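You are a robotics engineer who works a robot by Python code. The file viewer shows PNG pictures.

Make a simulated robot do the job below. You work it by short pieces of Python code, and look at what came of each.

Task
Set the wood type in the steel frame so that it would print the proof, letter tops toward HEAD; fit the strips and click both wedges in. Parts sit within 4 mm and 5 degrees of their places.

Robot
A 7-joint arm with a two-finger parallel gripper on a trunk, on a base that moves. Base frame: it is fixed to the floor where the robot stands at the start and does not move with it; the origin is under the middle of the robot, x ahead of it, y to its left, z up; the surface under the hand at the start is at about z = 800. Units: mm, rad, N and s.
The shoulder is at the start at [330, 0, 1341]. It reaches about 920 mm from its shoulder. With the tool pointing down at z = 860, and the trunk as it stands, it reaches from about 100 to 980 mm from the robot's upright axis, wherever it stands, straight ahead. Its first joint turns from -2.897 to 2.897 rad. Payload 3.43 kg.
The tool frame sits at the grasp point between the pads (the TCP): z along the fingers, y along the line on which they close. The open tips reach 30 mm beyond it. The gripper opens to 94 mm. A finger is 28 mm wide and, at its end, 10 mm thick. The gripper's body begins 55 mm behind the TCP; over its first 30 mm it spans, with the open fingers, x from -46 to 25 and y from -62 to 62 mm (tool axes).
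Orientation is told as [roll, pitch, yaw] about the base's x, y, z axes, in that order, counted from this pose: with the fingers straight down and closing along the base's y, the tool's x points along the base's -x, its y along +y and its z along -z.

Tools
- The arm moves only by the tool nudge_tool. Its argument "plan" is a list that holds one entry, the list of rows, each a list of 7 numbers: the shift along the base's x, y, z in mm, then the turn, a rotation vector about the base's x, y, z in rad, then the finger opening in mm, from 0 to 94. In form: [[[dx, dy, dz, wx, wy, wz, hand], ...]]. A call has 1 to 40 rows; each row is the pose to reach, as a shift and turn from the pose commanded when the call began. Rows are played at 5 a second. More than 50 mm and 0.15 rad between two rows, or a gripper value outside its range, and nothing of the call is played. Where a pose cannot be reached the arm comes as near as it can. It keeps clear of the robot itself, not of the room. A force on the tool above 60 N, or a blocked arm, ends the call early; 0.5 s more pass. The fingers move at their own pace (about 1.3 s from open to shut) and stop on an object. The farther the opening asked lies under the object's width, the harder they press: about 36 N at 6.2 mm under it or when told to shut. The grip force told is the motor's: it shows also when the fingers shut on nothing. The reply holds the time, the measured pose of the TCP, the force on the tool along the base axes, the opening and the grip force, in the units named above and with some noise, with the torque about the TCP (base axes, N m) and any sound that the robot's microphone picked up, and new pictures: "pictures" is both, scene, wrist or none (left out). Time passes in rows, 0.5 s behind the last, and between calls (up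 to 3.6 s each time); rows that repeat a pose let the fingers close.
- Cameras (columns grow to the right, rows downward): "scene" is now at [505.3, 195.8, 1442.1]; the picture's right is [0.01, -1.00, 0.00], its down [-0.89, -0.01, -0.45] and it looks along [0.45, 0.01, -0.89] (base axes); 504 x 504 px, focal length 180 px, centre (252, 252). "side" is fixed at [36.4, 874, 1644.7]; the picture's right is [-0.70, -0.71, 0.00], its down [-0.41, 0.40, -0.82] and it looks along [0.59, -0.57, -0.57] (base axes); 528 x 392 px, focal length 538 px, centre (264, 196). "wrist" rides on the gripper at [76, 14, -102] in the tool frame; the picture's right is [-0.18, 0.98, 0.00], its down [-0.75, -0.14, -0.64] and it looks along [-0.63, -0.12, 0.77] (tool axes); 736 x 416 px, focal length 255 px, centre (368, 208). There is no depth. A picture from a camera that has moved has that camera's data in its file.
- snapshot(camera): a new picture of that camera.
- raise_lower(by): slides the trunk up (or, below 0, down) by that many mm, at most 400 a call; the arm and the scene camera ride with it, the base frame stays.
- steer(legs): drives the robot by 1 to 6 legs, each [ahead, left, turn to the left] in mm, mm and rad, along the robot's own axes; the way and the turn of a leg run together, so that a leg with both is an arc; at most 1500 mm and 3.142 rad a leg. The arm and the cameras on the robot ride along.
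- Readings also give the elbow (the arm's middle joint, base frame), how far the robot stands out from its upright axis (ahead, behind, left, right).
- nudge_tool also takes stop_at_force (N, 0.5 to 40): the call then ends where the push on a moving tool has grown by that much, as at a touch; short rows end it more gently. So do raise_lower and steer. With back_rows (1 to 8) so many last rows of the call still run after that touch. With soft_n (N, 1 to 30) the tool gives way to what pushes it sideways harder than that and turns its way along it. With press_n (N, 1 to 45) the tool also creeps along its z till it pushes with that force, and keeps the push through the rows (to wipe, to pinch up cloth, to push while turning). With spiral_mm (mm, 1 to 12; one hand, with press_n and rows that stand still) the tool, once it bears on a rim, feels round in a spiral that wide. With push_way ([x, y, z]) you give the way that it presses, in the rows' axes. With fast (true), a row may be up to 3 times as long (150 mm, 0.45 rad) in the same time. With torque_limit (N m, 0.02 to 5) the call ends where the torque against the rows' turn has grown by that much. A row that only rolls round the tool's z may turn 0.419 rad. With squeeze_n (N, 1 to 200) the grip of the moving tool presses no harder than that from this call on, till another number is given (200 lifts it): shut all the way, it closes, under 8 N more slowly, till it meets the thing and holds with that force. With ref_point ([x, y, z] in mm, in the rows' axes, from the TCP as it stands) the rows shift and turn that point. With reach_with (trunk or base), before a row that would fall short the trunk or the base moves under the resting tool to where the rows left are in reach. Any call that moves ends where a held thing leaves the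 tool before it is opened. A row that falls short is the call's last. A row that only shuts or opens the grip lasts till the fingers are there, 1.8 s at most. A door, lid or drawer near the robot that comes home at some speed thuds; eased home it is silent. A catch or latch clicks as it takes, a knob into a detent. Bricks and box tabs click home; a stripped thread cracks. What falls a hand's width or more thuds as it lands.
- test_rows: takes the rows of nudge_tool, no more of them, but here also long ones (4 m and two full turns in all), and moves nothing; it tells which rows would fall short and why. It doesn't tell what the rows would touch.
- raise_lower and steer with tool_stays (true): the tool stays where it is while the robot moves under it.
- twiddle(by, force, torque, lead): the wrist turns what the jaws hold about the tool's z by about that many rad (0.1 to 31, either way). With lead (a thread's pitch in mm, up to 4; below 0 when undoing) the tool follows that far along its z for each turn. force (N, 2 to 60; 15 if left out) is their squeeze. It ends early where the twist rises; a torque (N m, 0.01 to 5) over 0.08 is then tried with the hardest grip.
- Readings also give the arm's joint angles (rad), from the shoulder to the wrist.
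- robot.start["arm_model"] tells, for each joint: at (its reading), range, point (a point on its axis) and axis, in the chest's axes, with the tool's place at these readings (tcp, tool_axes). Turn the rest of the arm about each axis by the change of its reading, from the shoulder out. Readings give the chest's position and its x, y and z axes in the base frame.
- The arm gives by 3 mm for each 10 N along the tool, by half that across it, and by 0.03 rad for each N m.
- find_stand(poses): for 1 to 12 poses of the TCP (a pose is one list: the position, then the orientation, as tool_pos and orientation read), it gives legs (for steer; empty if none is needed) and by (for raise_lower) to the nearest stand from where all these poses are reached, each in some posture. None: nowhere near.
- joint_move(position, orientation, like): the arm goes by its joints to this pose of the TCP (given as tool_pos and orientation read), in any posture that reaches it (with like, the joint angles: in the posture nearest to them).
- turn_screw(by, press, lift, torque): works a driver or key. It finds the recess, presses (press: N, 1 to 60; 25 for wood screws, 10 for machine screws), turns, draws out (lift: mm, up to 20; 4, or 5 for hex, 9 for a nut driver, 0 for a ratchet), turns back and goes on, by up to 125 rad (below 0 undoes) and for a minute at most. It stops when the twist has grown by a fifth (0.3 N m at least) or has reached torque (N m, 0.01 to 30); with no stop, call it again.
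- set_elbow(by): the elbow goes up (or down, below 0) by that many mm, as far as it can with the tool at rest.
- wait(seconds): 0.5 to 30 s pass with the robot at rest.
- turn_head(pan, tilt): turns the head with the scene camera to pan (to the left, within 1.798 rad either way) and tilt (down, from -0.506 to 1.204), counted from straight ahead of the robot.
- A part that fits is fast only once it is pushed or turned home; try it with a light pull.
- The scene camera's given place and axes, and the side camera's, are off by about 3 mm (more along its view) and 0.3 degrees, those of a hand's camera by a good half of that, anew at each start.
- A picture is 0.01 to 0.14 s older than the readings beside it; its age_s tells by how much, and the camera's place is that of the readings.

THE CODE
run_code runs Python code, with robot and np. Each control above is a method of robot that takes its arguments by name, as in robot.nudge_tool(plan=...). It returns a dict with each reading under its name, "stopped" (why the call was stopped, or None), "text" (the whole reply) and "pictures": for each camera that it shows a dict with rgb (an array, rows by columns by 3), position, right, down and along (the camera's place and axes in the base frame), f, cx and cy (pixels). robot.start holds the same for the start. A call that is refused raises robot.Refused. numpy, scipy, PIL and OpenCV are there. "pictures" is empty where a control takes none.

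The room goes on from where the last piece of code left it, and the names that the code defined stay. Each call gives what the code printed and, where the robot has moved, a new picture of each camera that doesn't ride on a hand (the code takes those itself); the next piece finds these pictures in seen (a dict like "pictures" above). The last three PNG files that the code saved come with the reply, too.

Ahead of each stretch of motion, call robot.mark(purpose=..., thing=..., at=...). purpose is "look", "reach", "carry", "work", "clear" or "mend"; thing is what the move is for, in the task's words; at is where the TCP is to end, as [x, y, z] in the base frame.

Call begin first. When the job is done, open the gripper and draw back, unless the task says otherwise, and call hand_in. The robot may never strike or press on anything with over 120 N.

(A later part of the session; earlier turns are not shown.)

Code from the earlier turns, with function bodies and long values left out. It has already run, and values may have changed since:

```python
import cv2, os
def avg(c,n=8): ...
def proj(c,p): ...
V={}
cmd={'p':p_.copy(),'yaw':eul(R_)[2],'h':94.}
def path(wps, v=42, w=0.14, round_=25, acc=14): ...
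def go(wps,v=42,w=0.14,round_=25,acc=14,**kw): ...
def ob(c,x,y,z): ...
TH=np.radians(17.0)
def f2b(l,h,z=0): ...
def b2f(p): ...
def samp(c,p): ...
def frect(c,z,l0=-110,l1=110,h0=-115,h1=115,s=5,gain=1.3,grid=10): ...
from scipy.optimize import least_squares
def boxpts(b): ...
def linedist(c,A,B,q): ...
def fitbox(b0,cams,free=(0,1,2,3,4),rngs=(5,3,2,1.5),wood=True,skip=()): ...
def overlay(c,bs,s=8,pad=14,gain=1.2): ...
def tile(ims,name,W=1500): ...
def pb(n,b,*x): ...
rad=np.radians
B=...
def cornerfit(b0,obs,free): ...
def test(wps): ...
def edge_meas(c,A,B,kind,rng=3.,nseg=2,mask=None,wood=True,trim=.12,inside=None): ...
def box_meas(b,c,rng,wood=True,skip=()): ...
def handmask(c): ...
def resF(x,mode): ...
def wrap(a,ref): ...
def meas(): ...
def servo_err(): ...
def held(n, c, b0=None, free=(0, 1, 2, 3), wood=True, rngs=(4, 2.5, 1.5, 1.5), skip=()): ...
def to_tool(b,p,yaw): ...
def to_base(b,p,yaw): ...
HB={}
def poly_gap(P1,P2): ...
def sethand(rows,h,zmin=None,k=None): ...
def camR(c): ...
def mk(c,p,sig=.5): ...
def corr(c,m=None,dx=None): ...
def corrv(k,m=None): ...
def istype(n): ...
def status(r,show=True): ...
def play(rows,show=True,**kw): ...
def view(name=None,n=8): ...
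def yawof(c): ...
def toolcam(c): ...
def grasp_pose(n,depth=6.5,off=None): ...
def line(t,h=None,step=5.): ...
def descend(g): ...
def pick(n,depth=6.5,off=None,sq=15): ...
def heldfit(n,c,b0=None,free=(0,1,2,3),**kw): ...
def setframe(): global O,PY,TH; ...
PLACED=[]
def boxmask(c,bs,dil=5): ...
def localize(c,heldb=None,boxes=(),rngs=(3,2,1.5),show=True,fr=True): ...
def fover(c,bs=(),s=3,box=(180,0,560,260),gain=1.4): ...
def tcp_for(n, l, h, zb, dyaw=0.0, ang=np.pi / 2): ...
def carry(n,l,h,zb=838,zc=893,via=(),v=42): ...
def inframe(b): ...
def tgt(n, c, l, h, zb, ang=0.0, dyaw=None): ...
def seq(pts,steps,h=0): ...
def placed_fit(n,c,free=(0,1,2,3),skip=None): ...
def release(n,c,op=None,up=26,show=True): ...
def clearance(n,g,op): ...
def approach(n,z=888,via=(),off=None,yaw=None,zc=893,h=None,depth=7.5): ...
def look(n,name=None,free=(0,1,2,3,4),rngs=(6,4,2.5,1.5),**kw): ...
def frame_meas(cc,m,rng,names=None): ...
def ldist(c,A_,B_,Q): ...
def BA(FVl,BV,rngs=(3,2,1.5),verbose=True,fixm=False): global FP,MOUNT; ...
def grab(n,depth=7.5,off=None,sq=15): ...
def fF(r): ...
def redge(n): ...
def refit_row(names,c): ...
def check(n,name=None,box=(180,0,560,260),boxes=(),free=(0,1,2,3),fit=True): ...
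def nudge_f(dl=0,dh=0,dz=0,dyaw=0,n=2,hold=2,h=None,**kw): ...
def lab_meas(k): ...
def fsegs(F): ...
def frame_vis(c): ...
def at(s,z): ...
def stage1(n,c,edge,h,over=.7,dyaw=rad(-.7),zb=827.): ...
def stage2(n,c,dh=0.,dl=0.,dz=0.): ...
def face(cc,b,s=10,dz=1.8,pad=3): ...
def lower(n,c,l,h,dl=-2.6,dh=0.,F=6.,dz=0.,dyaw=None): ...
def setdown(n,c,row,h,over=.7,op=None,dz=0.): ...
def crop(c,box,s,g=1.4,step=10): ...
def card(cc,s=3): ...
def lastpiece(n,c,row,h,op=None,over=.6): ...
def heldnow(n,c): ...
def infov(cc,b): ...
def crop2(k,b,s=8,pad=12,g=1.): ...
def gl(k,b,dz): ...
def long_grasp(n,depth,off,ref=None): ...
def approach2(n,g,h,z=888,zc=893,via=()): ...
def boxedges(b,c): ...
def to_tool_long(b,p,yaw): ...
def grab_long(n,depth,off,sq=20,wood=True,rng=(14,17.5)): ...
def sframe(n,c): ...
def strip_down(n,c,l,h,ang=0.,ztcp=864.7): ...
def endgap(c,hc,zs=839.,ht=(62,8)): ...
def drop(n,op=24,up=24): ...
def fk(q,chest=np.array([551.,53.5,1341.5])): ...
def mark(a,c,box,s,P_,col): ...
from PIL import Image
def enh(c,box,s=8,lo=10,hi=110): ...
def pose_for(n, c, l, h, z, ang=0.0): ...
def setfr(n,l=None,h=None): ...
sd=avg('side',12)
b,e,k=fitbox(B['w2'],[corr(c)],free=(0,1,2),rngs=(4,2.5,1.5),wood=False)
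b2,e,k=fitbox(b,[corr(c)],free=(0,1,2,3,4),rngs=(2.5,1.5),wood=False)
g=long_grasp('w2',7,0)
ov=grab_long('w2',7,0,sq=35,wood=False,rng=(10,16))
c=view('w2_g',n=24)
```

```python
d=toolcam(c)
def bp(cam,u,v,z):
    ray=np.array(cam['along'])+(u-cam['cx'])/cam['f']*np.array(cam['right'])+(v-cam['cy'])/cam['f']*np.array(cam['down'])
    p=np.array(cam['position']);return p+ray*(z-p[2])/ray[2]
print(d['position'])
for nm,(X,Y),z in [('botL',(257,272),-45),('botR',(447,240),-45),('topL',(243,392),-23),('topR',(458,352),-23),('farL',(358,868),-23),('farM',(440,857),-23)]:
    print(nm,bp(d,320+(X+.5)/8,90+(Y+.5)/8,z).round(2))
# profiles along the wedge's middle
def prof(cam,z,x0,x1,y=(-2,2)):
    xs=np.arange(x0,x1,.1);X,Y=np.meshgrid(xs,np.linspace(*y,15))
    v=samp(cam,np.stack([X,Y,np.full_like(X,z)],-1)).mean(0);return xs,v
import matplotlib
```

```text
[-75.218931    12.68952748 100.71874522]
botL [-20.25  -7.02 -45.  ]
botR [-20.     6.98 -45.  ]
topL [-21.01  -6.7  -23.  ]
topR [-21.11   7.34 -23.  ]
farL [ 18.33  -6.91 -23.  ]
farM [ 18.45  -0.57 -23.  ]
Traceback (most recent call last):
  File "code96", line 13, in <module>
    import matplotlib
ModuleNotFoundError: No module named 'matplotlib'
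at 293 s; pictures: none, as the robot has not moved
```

```python
B['w2'][:2]=[787.6,312.6];B['w2'][3]=14
ims=[];info=[]
for n in ['w1','w2']:
    cand=[]
    for k,v in V.items():
        if 'dx' not in v or k=='w2_g' or v['rgb'].shape[1]!=736: continue
        try: cc=corr(v)
        except Exception as e: continue
        P_=boxpts(B[n]);q=proj(cc,P_)
        if (q[:,0]<5).any() or (q[:,0]>731).any() or (q[:,1]<5).any() or (q[:,1]>411).any(): continue
        if cc['mask'][q[:,1].astype(int),q[:,0].astype(int)].any(): continue
        if ((P_-cc['position'])@cc['along']<0).any(): continue
        area=cv2.contourArea(cv2.convexHull(q.astype(np.float32)))
        cand.append((area,k,cc,q))
    cand.sort(key=lambda x:-x[0])
    print(n,[(k,int(a),cc['position'].round(0).tolist()) for a,k,cc,q in cand[:8]])
    for a,k,cc,q in cand[:4]:
        m=q.mean(0).astype(int);x0=max(0,m[0]-55);y0=max(0,m[1]-55)
        im=np.zeros((110,110,3));t=cc['rgb'][y0:y0+110,x0:x0+110];im[:t.shape[0],:t.shape[1]]=t
        im=cv2.resize(np.clip(im*1.2,0,255).astype(np.uint8),None,fx=4,fy=4,interpolation=cv2.INTER_CUBIC)
        cv2.putText(im,n+' '+k,(5,20),0,.6,(255,255,0),1);ims.append(im)
Image.fromarray(np.vstack([np.hstack(ims[:4]),np.hstack(ims[4:8])])).save('a.png')
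```

```text
w1 [('dia_p', 4659, [720.0, 232.0, 957.0]), ('H_p', 3742, [772.0, 251.0, 956.0]), ('heart_p', 3542, [823.0, 268.0, 958.0]), ('dia_r', 3242, [719.0, 233.0, 982.0]), ('L_g', 2858, [864.0, 331.0, 953.0]), ('H_h', 2702, [772.0, 249.0, 982.0]), ('H_r', 2690, [772.0, 250.0, 982.0]), ('heart_h', 2651, [821.0, 265.0, 983.0])]
w2 [('E1_g', 5401, [834.0, 250.0, 952.0]), ('E1_a', 3310, [834.0, 249.0, 986.0]), ('dia_g', 2845, [892.0, 455.0, 953.0]), ('s3_g', 2678, [642.0, 466.0, 949.0]), ('dia_a', 1964, [893.0, 455.0, 989.0]), ('s3_a', 1787, [648.0, 467.0, 996.0]), ('s3_b', 1787, [648.0, 467.0, 996.0]), ('w2_a', 1535, [799.0, 389.0, 985.0])]
at 293 s; pictures: a.png
```

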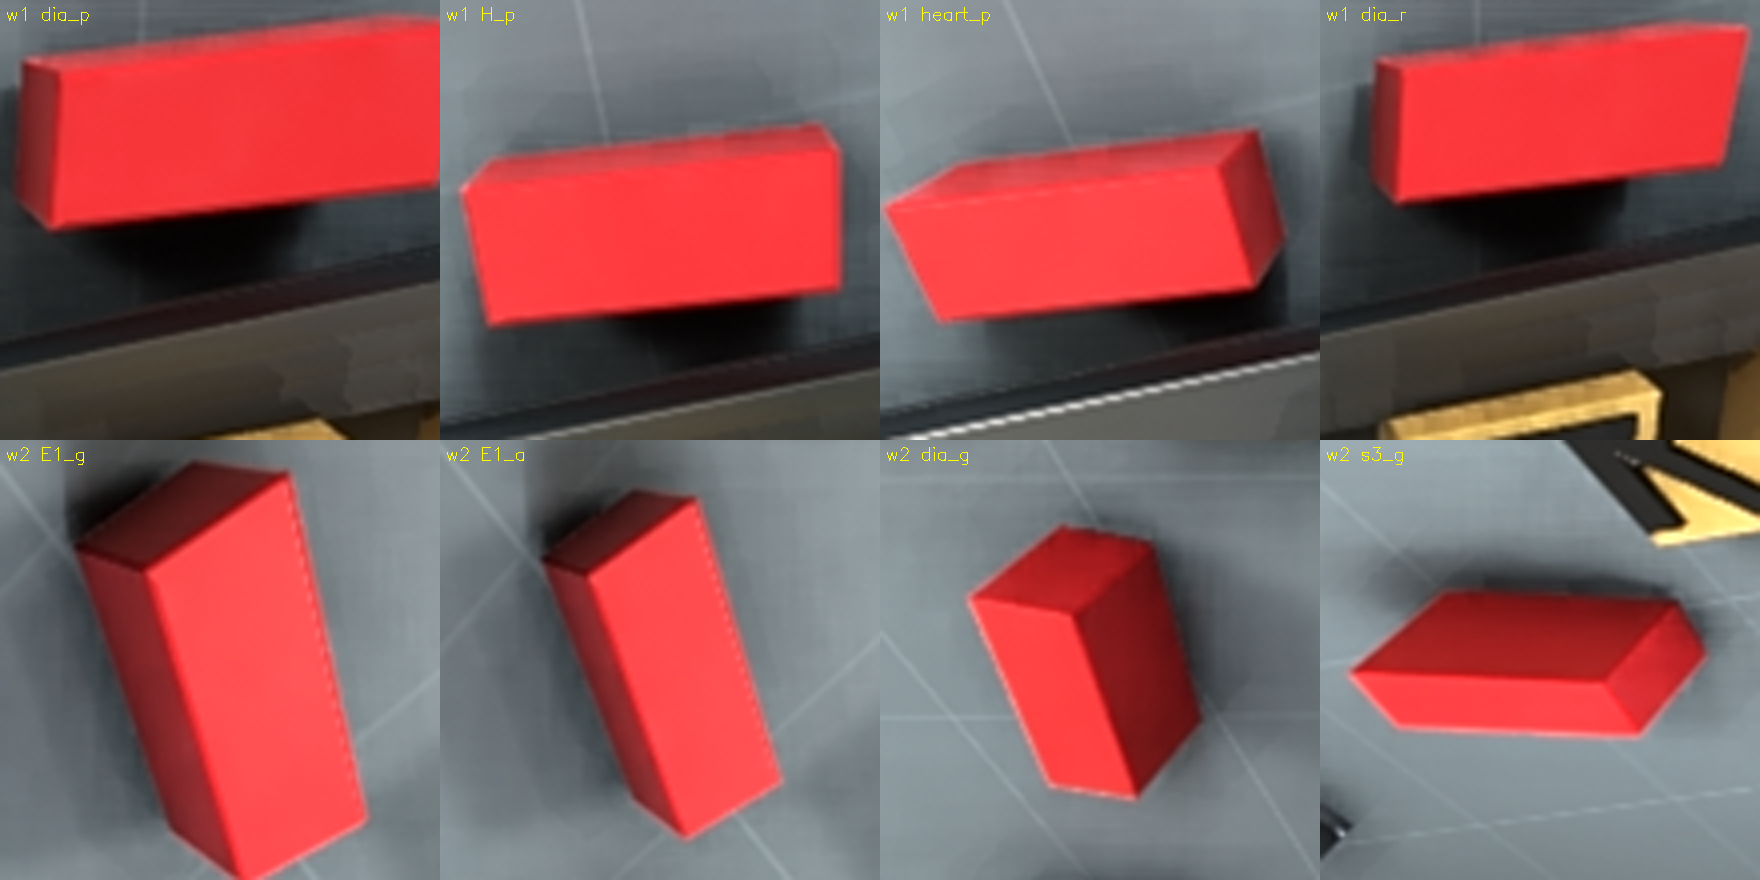

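```python
def alledges(b,cam):
    P_=boxpts(b);cen=P_.mean(0)
    faces=[(0,1,2,3),(4,5,6,7),(0,1,5,4),(1,2,6,5),(2,3,7,6),(3,0,4,7)];vis=[]
    for f in faces:
        m=P_[list(f)].mean(0);n=(m-cen)/np.linalg.norm(m-cen);v=cam['position']-m;vis.append(n@v/np.linalg.norm(v))
    E={}
    for f,v in zip(faces,vis):
        for i in range(4): E.setdefault(tuple(sorted((f[i],f[(i+1)%4]))),[]).append(v)
    return [(i,j) for (i,j),v in E.items() if max(v)>.12 and not (0<min(v)<.12)]
def fitw(b0,cams,free,rngs=(4,2.5,1.5,1.2),offs=False):
    b=np.array(b0,float);free=list(free);o=np.zeros((len(cams),3))
    for rng in rngs:
        Ms=[]
        for ci,cam in enumerate(cams):
            P_=boxpts(b)+o[ci];M=[]
            for i,j in alledges(b,cam):
                for q,w in edge_meas(cam,P_[i],P_[j],'x',rng,mask=cam['mask'],wood=False): M.append((i,j,q,w))
            Ms.append(M)
        def res(x):
            bb=b.copy();bb[free]=x[:len(free)];oo=x[len(free):].reshape(-1,3) if offs else o
            return np.array([w*linedist(cam,(boxpts(bb)+oo[ci])[i],(boxpts(bb)+oo[ci])[j],q) for ci,(cam,M) in enumerate(zip(cams,Ms)) for i,j,q,w in M]+list(.01*(x[:len(free)]-b[free]))+list((oo*[.3,.3,.6]).ravel()))
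        s=least_squares(res,np.r_[b[free],o.ravel()] if offs else b[free],loss='soft_l1',f_scale=.3);b[free]=s.x[:len(free)]
        if offs:o=s.x[len(free):].reshape(-1,3)
    return b,float(np.sqrt(np.mean(s.fun**2))),sum(len(M) for M in Ms),o
for n,ks in [('w1',['dia_p','H_p','heart_p','dia_r','L_g','H_r','heart_h']),('w2',['E1_g','E1_a','dia_g','s3_g','dia_a','s3_b','w2_a'])]:
    for k in ks:
        b,e,m,o=fitw(B[n],[corr(V[k])],(0,1,2,3,4,6));pb(n+' '+k,b,e,m)
    b,e,m,o=fitw(B[n],[corr(V[k]) for k in ks],(0,1,2,3,4,6),offs=True);pb(n+' ALL',b,e,m);print(o.round(1).tolist())
```

```text
w1 dia_p [769.9 225.2] 11.9 [ 13.3  40.1 809.5 830.8] 0.1 9
w1 H_p [769.5 225. ] 11.3 [ 13.7  40.6 809.5 829.8] 0.11 12
w1 heart_p [768.8 224.5] 11.6 [ 13.7  40.4 809.5 829.4] 0.13 16
w1 dia_r [769.9 225.1] 11.7 [ 13.3  40.2 809.5 830.3] 0.05 9
w1 L_g [768.  223.1] 11.8 [ 13.8  40.9 809.5 829.5] 0.22 18
w1 H_r [769.4 225.1] 11.3 [ 13.2  40.1 809.5 831.6] 0.03 6
w1 heart_h [769.  224.7] 11.5 [ 13.6  40.3 809.5 829.6] 0.07 15
w1 ALL [769.3 224.8] 11.6 [ 13.7  40.5 809.5 829.6] 0.18 85
[[0.9, 0.5, 0.2], [0.2, 0.2, 0.3], [-0.6, -0.3, -0.2], [0.8, 0.4, -0.0], [-0.8, -1.2, 0.5], [0.0, 0.2, 0.3], [-0.5, -0.2, -0.4]]
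w2 E1_g [787.6 313.8] 92.6 [ 13.6  40.  809.5 829.9] 0.2 18
w2 E1_a [787.7 313.4] 92.5 [ 13.5  39.9 809.5 830. ] 0.13 15
w2 dia_g [786.  311.5] 90.8 [ 13.3  41.  809.5 829.7] 0.15 18
w2 s3_g [788.7 310.7] 92.4 [ 13.1  40.3 809.5 830.1] 0.07 16
w2 dia_a [786.2 311.6] 91.6 [ 13.5  40.1 809.5 829.5] 0.15 18
w2 s3_b [787.8 310.8] 92.4 [ 13.3  40.1 809.5 829.8] 0.16 15
w2 w2_a [787.6 311.1] 91.5 [ 14.   40.3 809.5 829.2] 0.07 9
w2 ALL [787.4 311.9] 92.2 [ 13.4  39.9 809.5 829.8] 0.23 109
[[0.3, 1.8, 0.3], [0.3, 1.4, 0.2], [-1.3, -0.0, -0.1], [0.7, -0.5, 0.7], [-1.1, -0.2, -0.1], [0.3, -0.9, 0.1], [0.0, -0.4, 0.2]]
at 293 s; pictures: none, as the robot has not moved
```

```python
for n in ['w1','w2']: B[n][3:7]=[14,40,809.5,829.5]
B['w1'][:3]=[769.4,224.9,rad(11.6)]
ims=[]
for k in ['dia_r','V_r','O_r','L_r','star_r','s1_r','s3_r']:
    im=frect(corr(V[k]),822.6,-85,85,-105,-72,s=9,gain=2.6,grid=5);cv2.putText(im,k,(40,60),0,.7,(255,0,0),2);ims.append(im)
Image.fromarray(np.vstack(ims[:4])).save('a.png');Image.fromarray(np.vstack(ims[4:])).save('b.png')
```

```text
at 293 s; pictures: a.png, b.png
```

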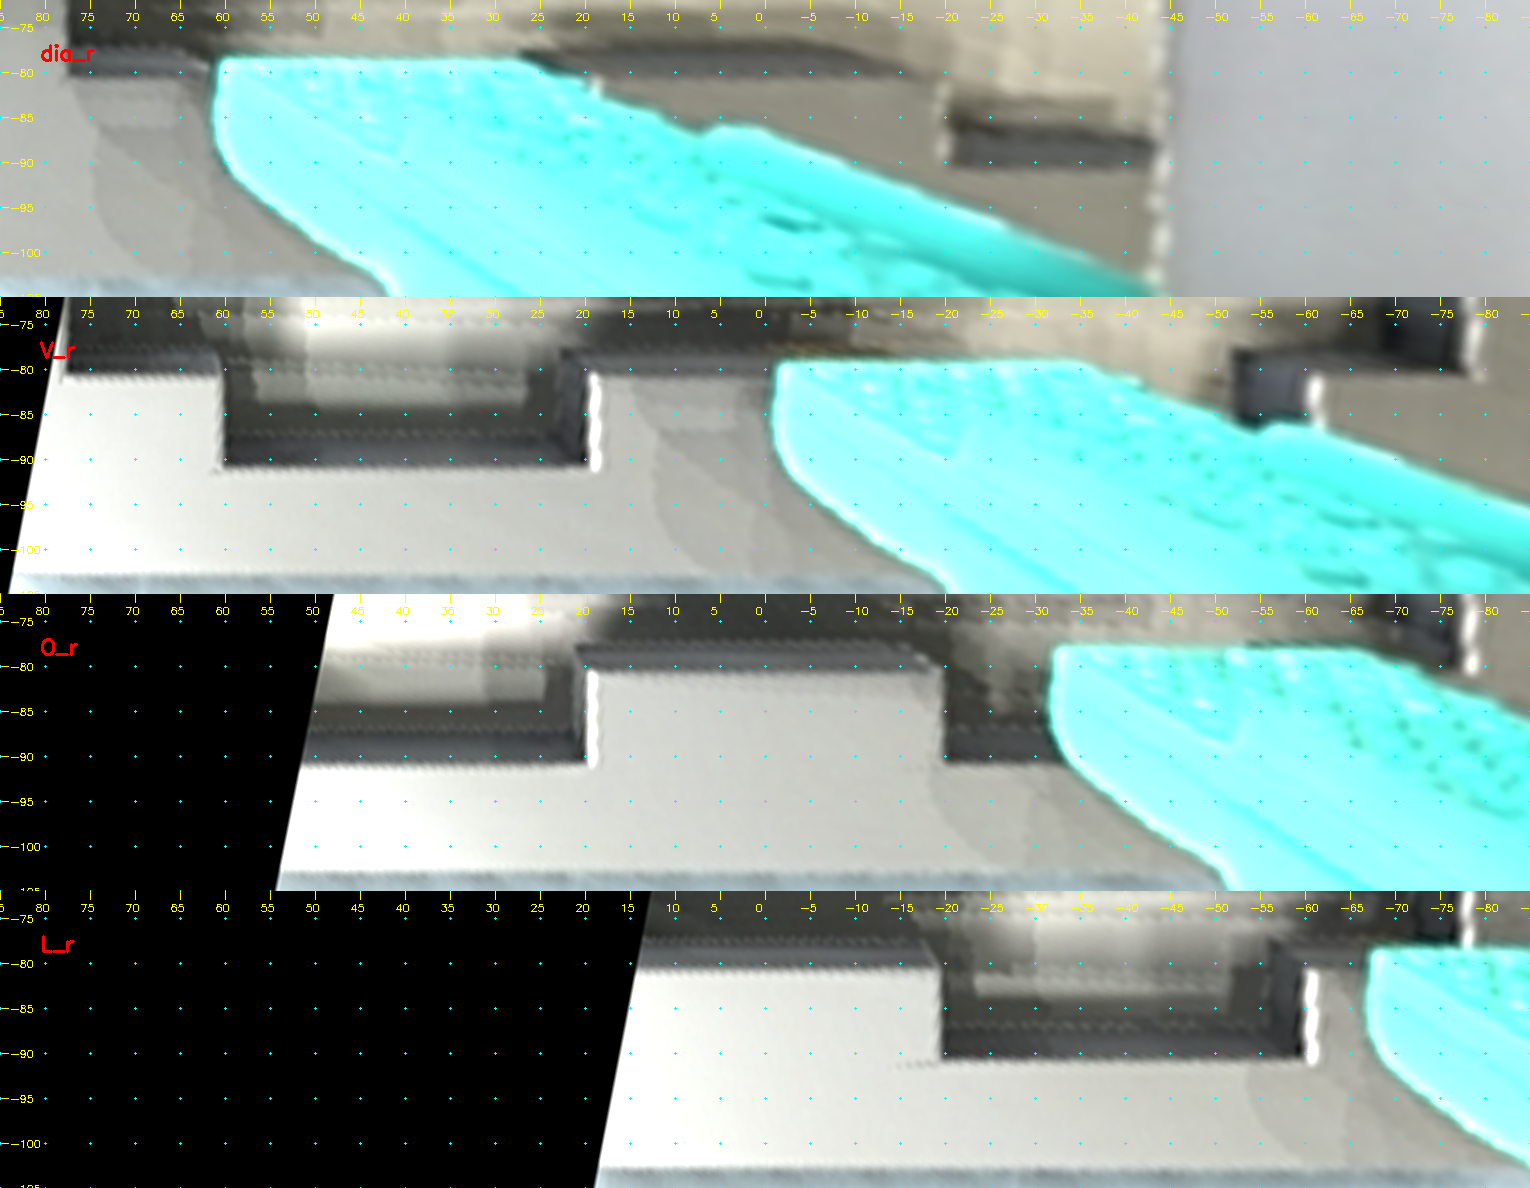

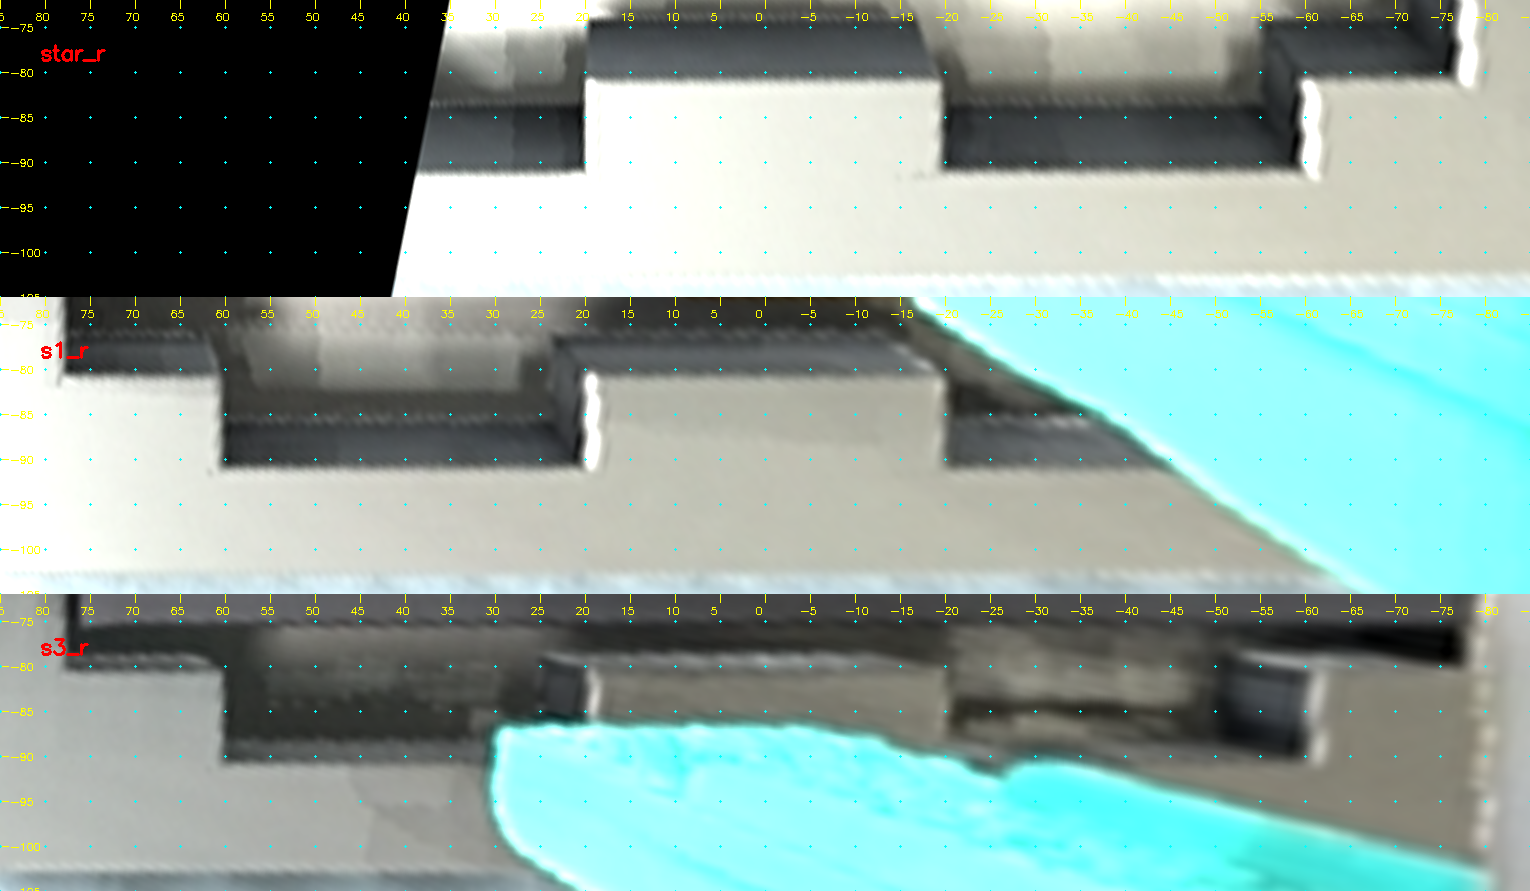

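```python
d=toolcam(V['w2_g'])
b,e,m,o=fitw(np.array([0,0,0,14,40,-45,-25.]),[d],(0,1,2),rngs=(3,2,1.5));pb('held',b,e,m)
b1,e,m,o=fitw(b,[d],(0,1,4,3,6),rngs=(2,1.5));pb('held',b1,e,m)
HB['w2']=np.array([b[0],0.1,0,14,40,-45,-25.])
r=carry('w2',-40.1,-83.0,zb=827.5,zc=892,v=38)
c=view('w2_h',n=24);localize(c,'w2');d=toolcam(c)
b,e,m,o=fitw(HB['w2'],[d],(0,1,2),rngs=(2,1.5));pb('held',b,e,m)
sframe('w2',c)
Image.fromarray(fover(c,[heldnow('w2',c)],s=6,box=(280,60,460,230),gain=1.8)).save('a.png')
Image.fromarray(frect(corr(c),822.6,-85,25,-110,-55,s=12,gain=2.2,grid=5)).save('b.png')
```

```text
held [-0.1  0.2] 0.4 [ 14.  40. -45. -25.] 0.13 6
held [0.2 0.2] 0.4 [ 14.   40.5 -45.  -25.8] 0.03 6
t 295.9 stop None | cmd [723.5  51.5 872.5] -73.1 err [-1.5 -0.2  0.2] [ 0.17  0.11 -0.34] | F [0.2, -0.6, 0.1]  T [0.0, 0.0, 0.01] open 12.7 grip 36.2 | j7 0.194 elb [ 605.  358. 1132.]
loc dx [-0.53  0.71  0.91] [-0.01 -0.01 -0.  ] rms 0.25 16 0 | in frame l,h [ 0.83 -0.3 ] yaw err -0.43
held [-0.2  0.5] 1.8 [ 14.  40. -45. -25.] 0.38 6
  w2 in frame l -39.27 h -83.30 ang -0.43  z 828.4 | left end -19.27 right end -59.27
at 296 s; pictures: scene, side, a.png, b.png
```

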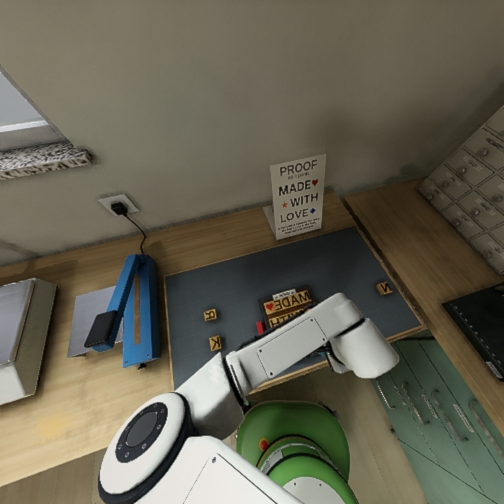

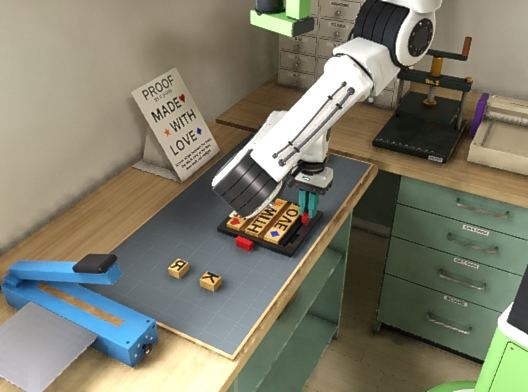

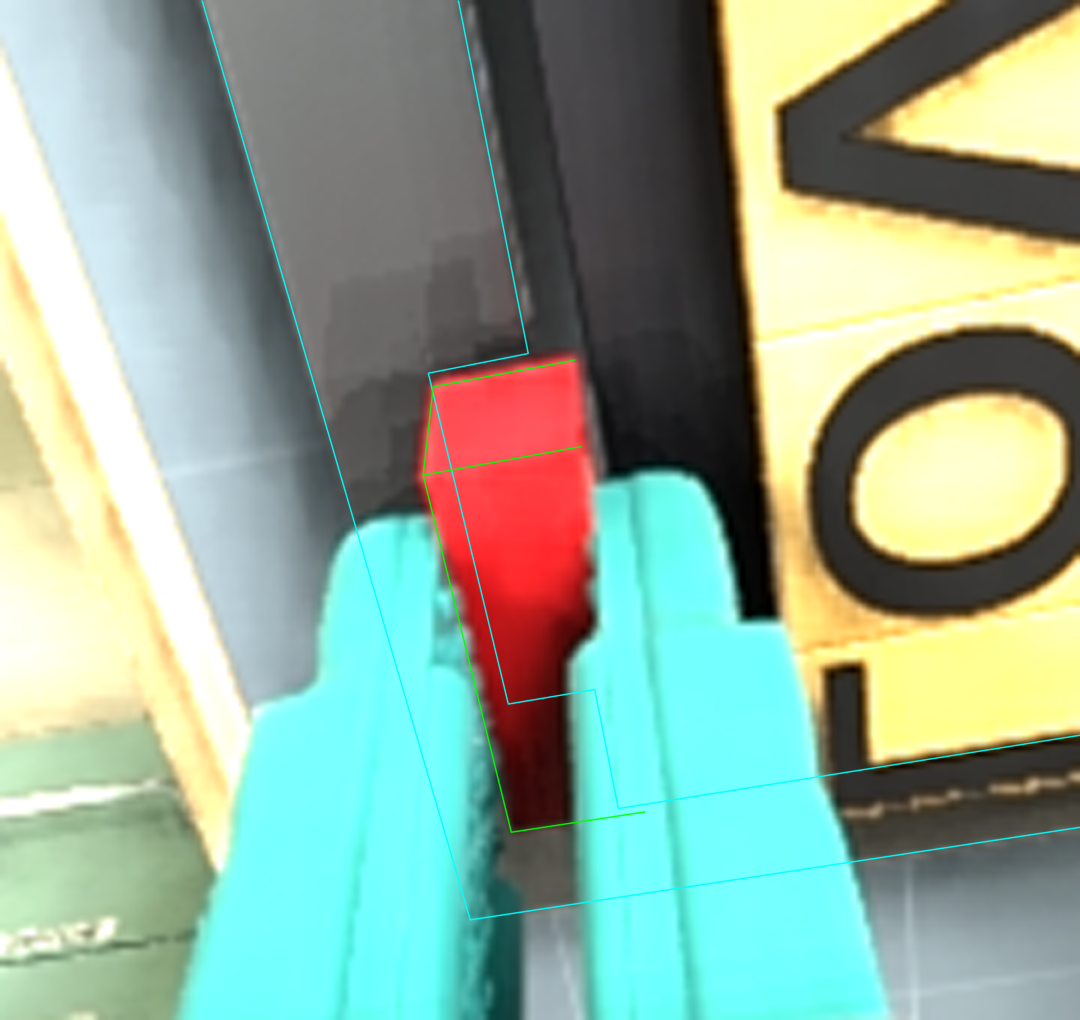

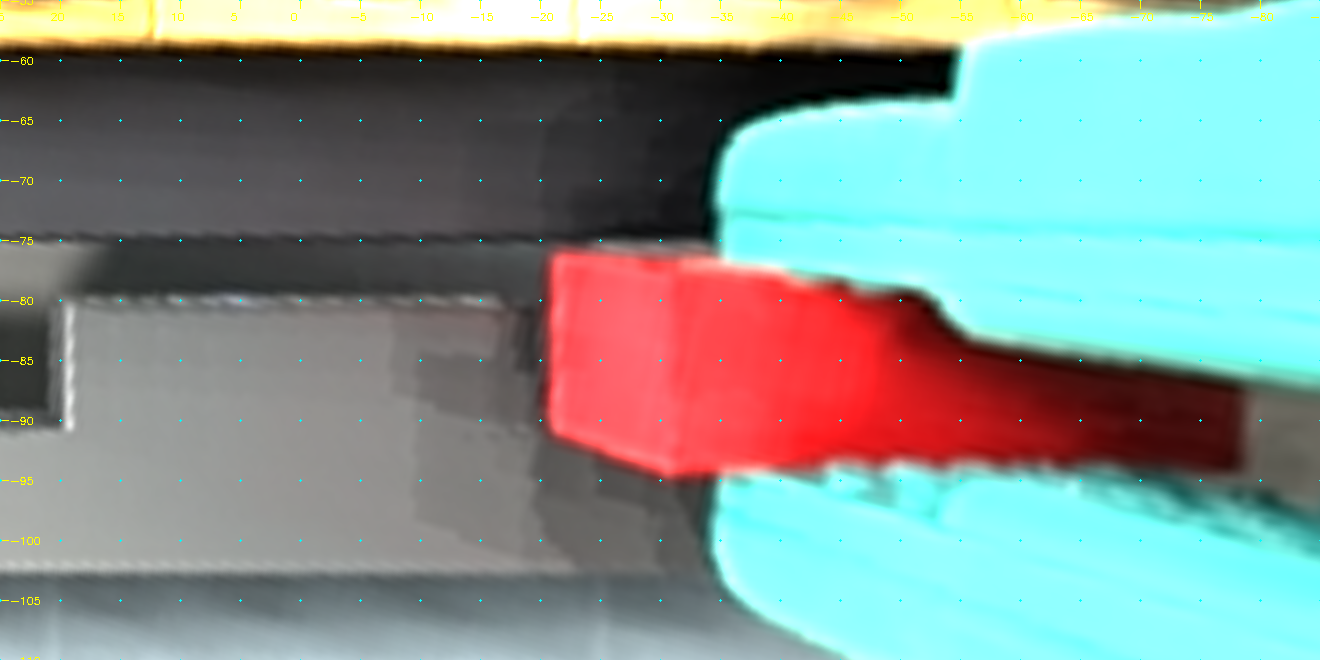

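```python
r=nudge_f(dl=-1.0,dh=0.3,dz=-4.3,dyaw=rad(.2),n=3,hold=0,stop_at_force=3)
c=view('w2_p',n=24);localize(c,'w2');sframe('w2',c)
Image.fromarray(frect(corr(c),822.6,-45,25,-105,-60,s=18,gain=2.6,grid=5)).save('b.png')
def lprof(c,z,hs,l0,l1):
    ls=np.arange(l0,l1,.1);L,H_=np.meshgrid(ls,np.linspace(*hs,15));return ls,samp(corr(c),f2b(L,H_,z)).mean(0)
ls,v=lprof(c,822.6,(-88,-82),-24,-16)
for i in range(0,len(ls),4): print(round(ls[i],1),v[i].round(0))
```

```text
t 297.0 stop None | cmd [724.1  50.6 868.2] -72.9 err [-0.6 -0.2  1.2] [ 0.17  0.06 -0.08] | F [0.1, 0.5, -0.1]  T [0.02, -0.01, 0.03] open 12.7 grip 35.5 | j7 0.19 elb [ 607.  357. 1130.]
  force l,h,z [ 0.4  0.2 -0.1]
loc dx [0.14 0.52 0.96] [-0.01 -0.02 -0.05] rms 0.35 17 0 | in frame l,h [0.46 0.29] yaw err -0.07
  w2 in frame l -40.64 h -82.41 ang 0.13  z 824.2 | left end -20.64 right end -60.64
-24.0 [185.  39.  42.]
-23.6 [183.  37.  41.]
-23.2 [181.  36.  40.]
-22.8 [179.  35.  39.]
-22.4 [176.  35.  38.]
-22.0 [171.  35.  38.]
-21.6 [162.  40.  42.]
-21.2 [143.  42.  45.]
-20.8 [108.  36.  38.]
-20.4 [71. 29. 30.]
-20.0 [46. 25. 26.]
-19.6 [34. 26. 26.]
-19.2 [34. 30. 30.]
-18.8 [38. 35. 35.]
-18.4 [41. 38. 37.]
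-18.0 [42. 39. 39.]
-17.6 [45. 42. 41.]
-17.2 [47. 44. 43.]
-16.8 [49. 45. 45.]
-16.4 [50. 47. 47.]
at 297 s; pictures: scene, side, b.png
```

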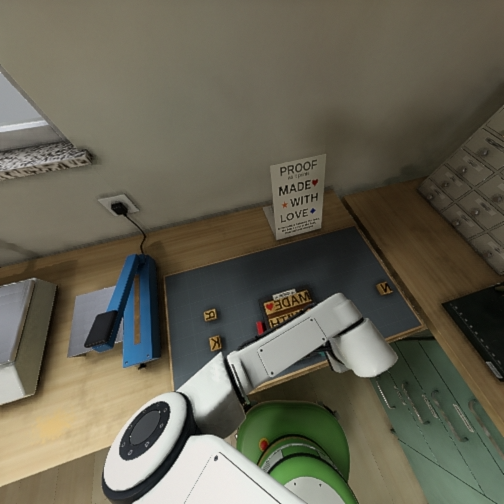

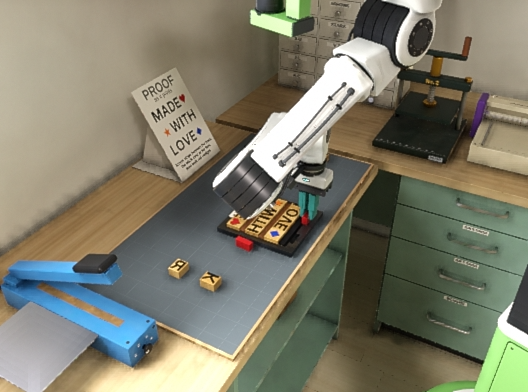

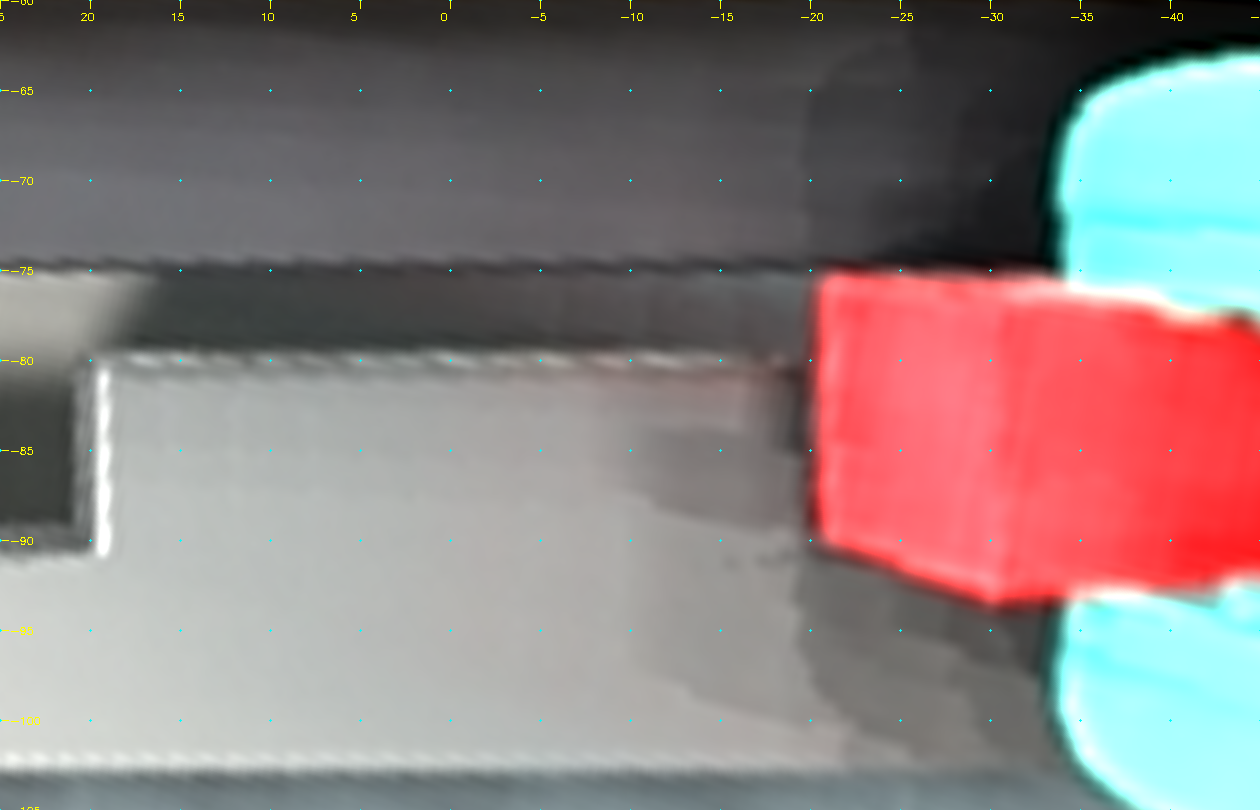

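```python
robot.mark(purpose="work",thing="red wedge",at=[float(cmd['p'][0]),float(cmd['p'][1]),856.0])
p_before=cmd['p'].copy();y_before=cmd['yaw']
r=nudge_f(dl=0.0,dh=-0.2,dz=-12.0,n=9,hold=2,stop_at_force=4)
print(r['text'])
c=view('w2_i',n=16);localize(c,'w2',rngs=(4,3,2,1.5));sframe('w2',c)
Image.fromarray(fover(c,[heldnow('w2',c)],s=6,box=(280,60,460,230),gain=1.8)).save('a.png')
```

```text
t 299.4 stop stopped in row 10: the force on the tool changed by as much as was asked; the commanded pose now lies on the row's line, as far along as the tool got | cmd [724.2  51.6 857.8] -72.9 err [0. 0. 0.] [-0.06  0.06  0.  ] | F [-1.5, 0.5, -1.1]  T [-0.09, 0.11, 0.0] open 12.7 grip 36.0 | j7 0.195 elb [ 607.  357. 1128.]
   >> heard: snap
   >> stopped in row 10: the force on the tool changed by as much as was asked; the commanded pose now lies on the row's line, as far along as the tool got
  force l,h,z [ 0.9 -1.3 -1.1]
clock: 299.4
tool_pos: [724.2, 51.6, 857.8]
orientation: [-0.001, 0.001, -1.272]
wrist_force: [-1.5, 0.5, -1.1]
wrist_torque: [-0.09, 0.11, 0.0]
opening: 12.7
finger_force: 36.0
joint angles: [-1.482, 1.031, 2.328, 2.283, -0.679, -1.463, 0.195]
elbow: [606.7, 356.6, 1127.6]
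joints allow a turn about the tool's z of: [3.491, -4.014]
trunk travel left (down, up): [-536.0, 74.0]
robot x, y, heading: [219.6, 53.2, 0.001]
stands out: [608.0, 450.0, 378.0, 323.0]
chest position: [550.8, 53.7, 1341.4]
chest axes: [[1.0, -0.0031, -0.0001], [0.0031, 1.0, -0.0001], [0.0001, 0.0001, 1.0]]
head pan, tilt: [0.012, 1.1]
heard: snap
stopped in row 10: the force on the tool changed by as much as was asked; the commanded pose now lies on the row's line, as far along as the tool got
loc dx [-1.08 -0.52  0.48] [-0.01  0.   -0.02] rms 0.22 15 0 | in frame l,h [-0.18 -1.18] yaw err -0.07
  w2 in frame l -40.38 h -83.47 ang 0.10  z 813.3 | left end -20.38 right end -60.38
at 299 s; pictures: scene, side, a.png
```

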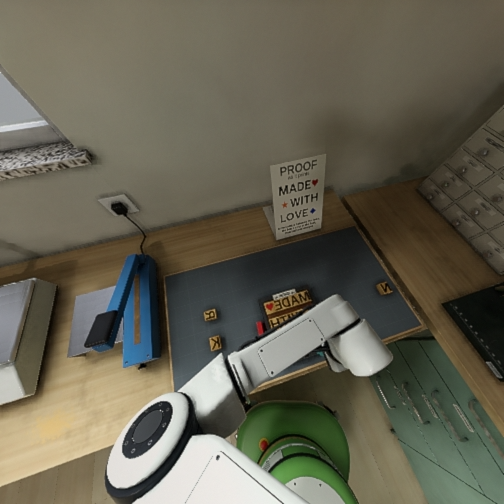

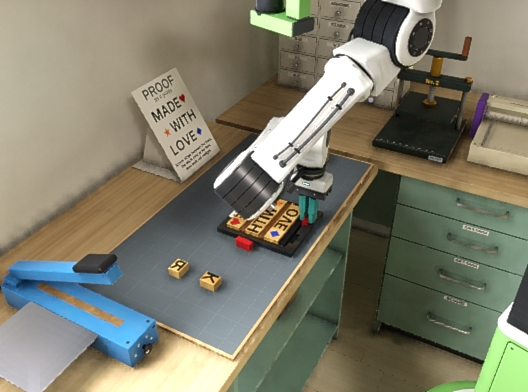

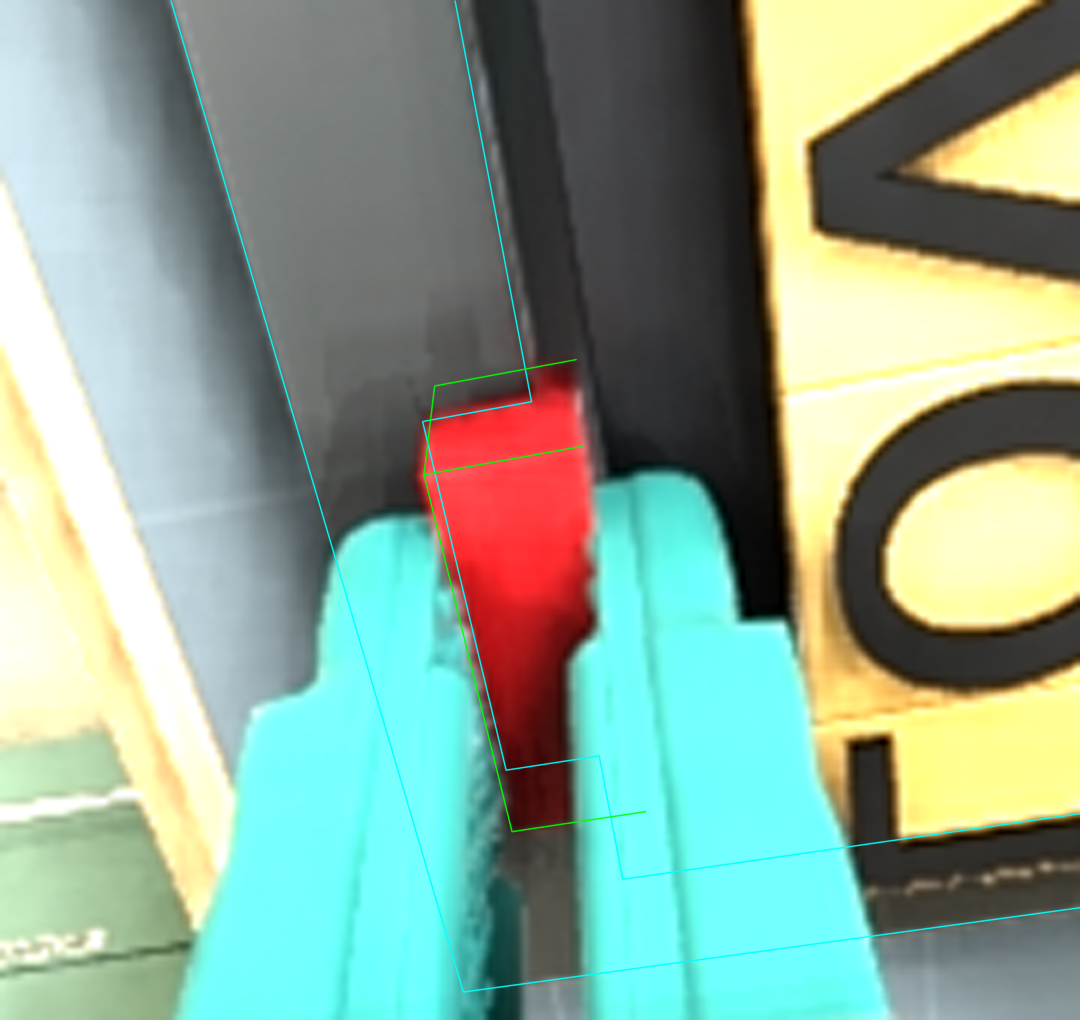

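```python
r=nudge_f(dz=-3.2,n=2,hold=2)
c=view('w2_j',n=12);localize(c,'w2',rngs=(4,3,2,1.5));sframe('w2',c)
r=nudge_f(dz=3.8,n=3,hold=3)
c=view('w2_k',n=12);localize(c,'w2',rngs=(4,3,2,1.5));sframe('w2',c)
tile([enh(V[k],(320,90,420,210),s=5,lo=0,hi=170) for k in ['w2_i','w2_j','w2_k']],'a.png')
```

```text
t 300.2 stop None | cmd [724.2  51.6 854.6] -72.9 err [-0.1  0.   3.2] [-0.06 -0.06  0.  ] | F [-0.9, 1.0, 6.2] [-0.46, 0.85, 6.44] T [-0.06, 0.08, -0.03] open 12.7 grip 36.2 | j7 0.195 elb [ 607.  357. 1128.]
  force l,h,z [ 0.9 -0.2  6.4]
loc dx [-1.06 -0.55  3.62] [-0.01 -0.   -0.03] rms 0.45 15 0 | in frame l,h [-0.22 -1.17] yaw err -0.08
  w2 in frame l -40.41 h -83.46 ang 0.09  z 813.2 | left end -20.41 right end -60.41
t 301.5 stop None | cmd [724.2  51.6 858.4] -72.9 err [ 0.   0.  -0.6] [-0.06 -0.06  0.  ] | F [-0.5, -0.3, -1.8] [-1.04, -0.16, -2.52] T [-0.04, 0.06, 0.02] open 12.7 grip 36.0 | j7 0.194 elb [ 607.  357. 1128.]
  force l,h,z [ 0.2 -1.  -2.5]
loc dx [-1.06 -0.48 -0.1 ] [-0.01  0.01 -0.03] rms 0.21 15 0 | in frame l,h [-0.15 -1.16] yaw err -0.08
  w2 in frame l -40.35 h -83.45 ang 0.10  z 813.3 | left end -20.35 right end -60.35
at 302 s; pictures: scene, side, a.png
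```

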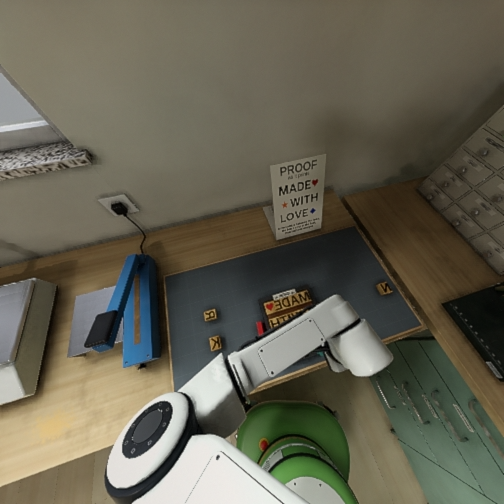

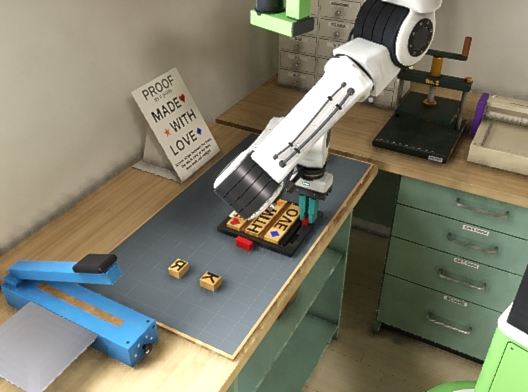

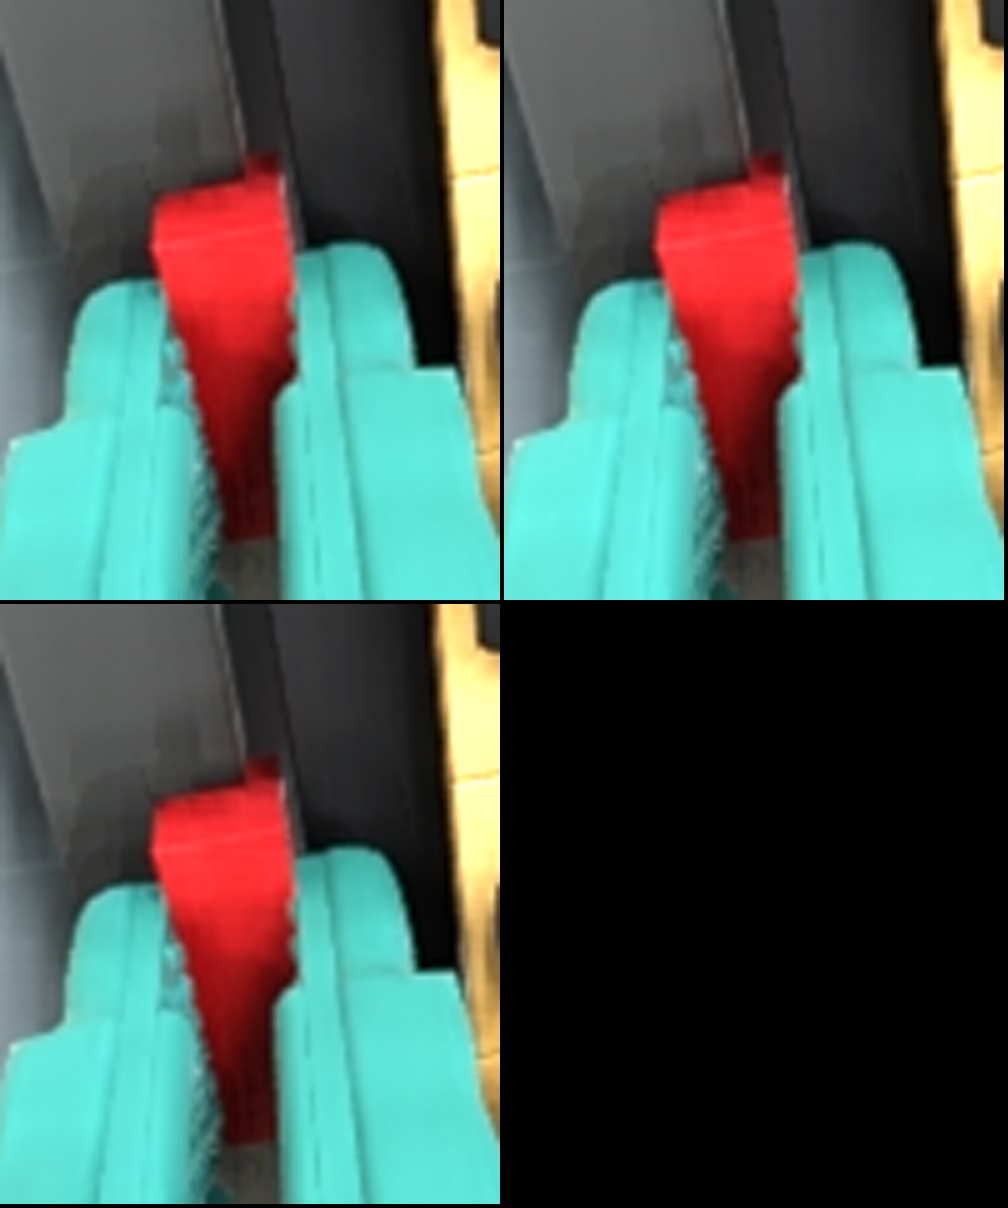

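```python
B['w2']=np.r_[f2b(-40.3,-83.5)[:2],TH+np.pi/2,14,40,812.5,832.5];PLACED.append('w2')
c=drop('w2',op=22,up=22)
Image.fromarray(fover(c,[B['w2']],s=5,box=(280,60,500,250),gain=1.8)).save('a.png')
g=long_grasp('w1',5.5,0,ref=0.);print(g,np.degrees(g[3]),clearance('w1',g,22))
print(test([(g[0],g[1],884,g[3],22),(*g,22)]))
```

```text
t 303.3 stop None | cmd [724.2  51.6 880.4] -72.9 err [-0.7 -0.1  1.2] [-0.06 -0.06  0.  ] | F [0.2, 0.3, 0.5]  T [-0.01, -0.01, 0.01] open 22.5 grip 0.1 | j7 0.176 elb [ 610.  359. 1138.]
loc dx [-0.51 -0.66  1.48] [-0.01 -0.   -0.02] rms 0.29 17 0 | in frame l,h [-0.48 -0.68] yaw err -0.04
[769.4        224.9        854.           0.20245819] 11.600000000000003 {('s2', -1): 12.0, ('H', -1): 11.1}
every row is in reach
at 303 s; pictures: scene, side, a.png
```

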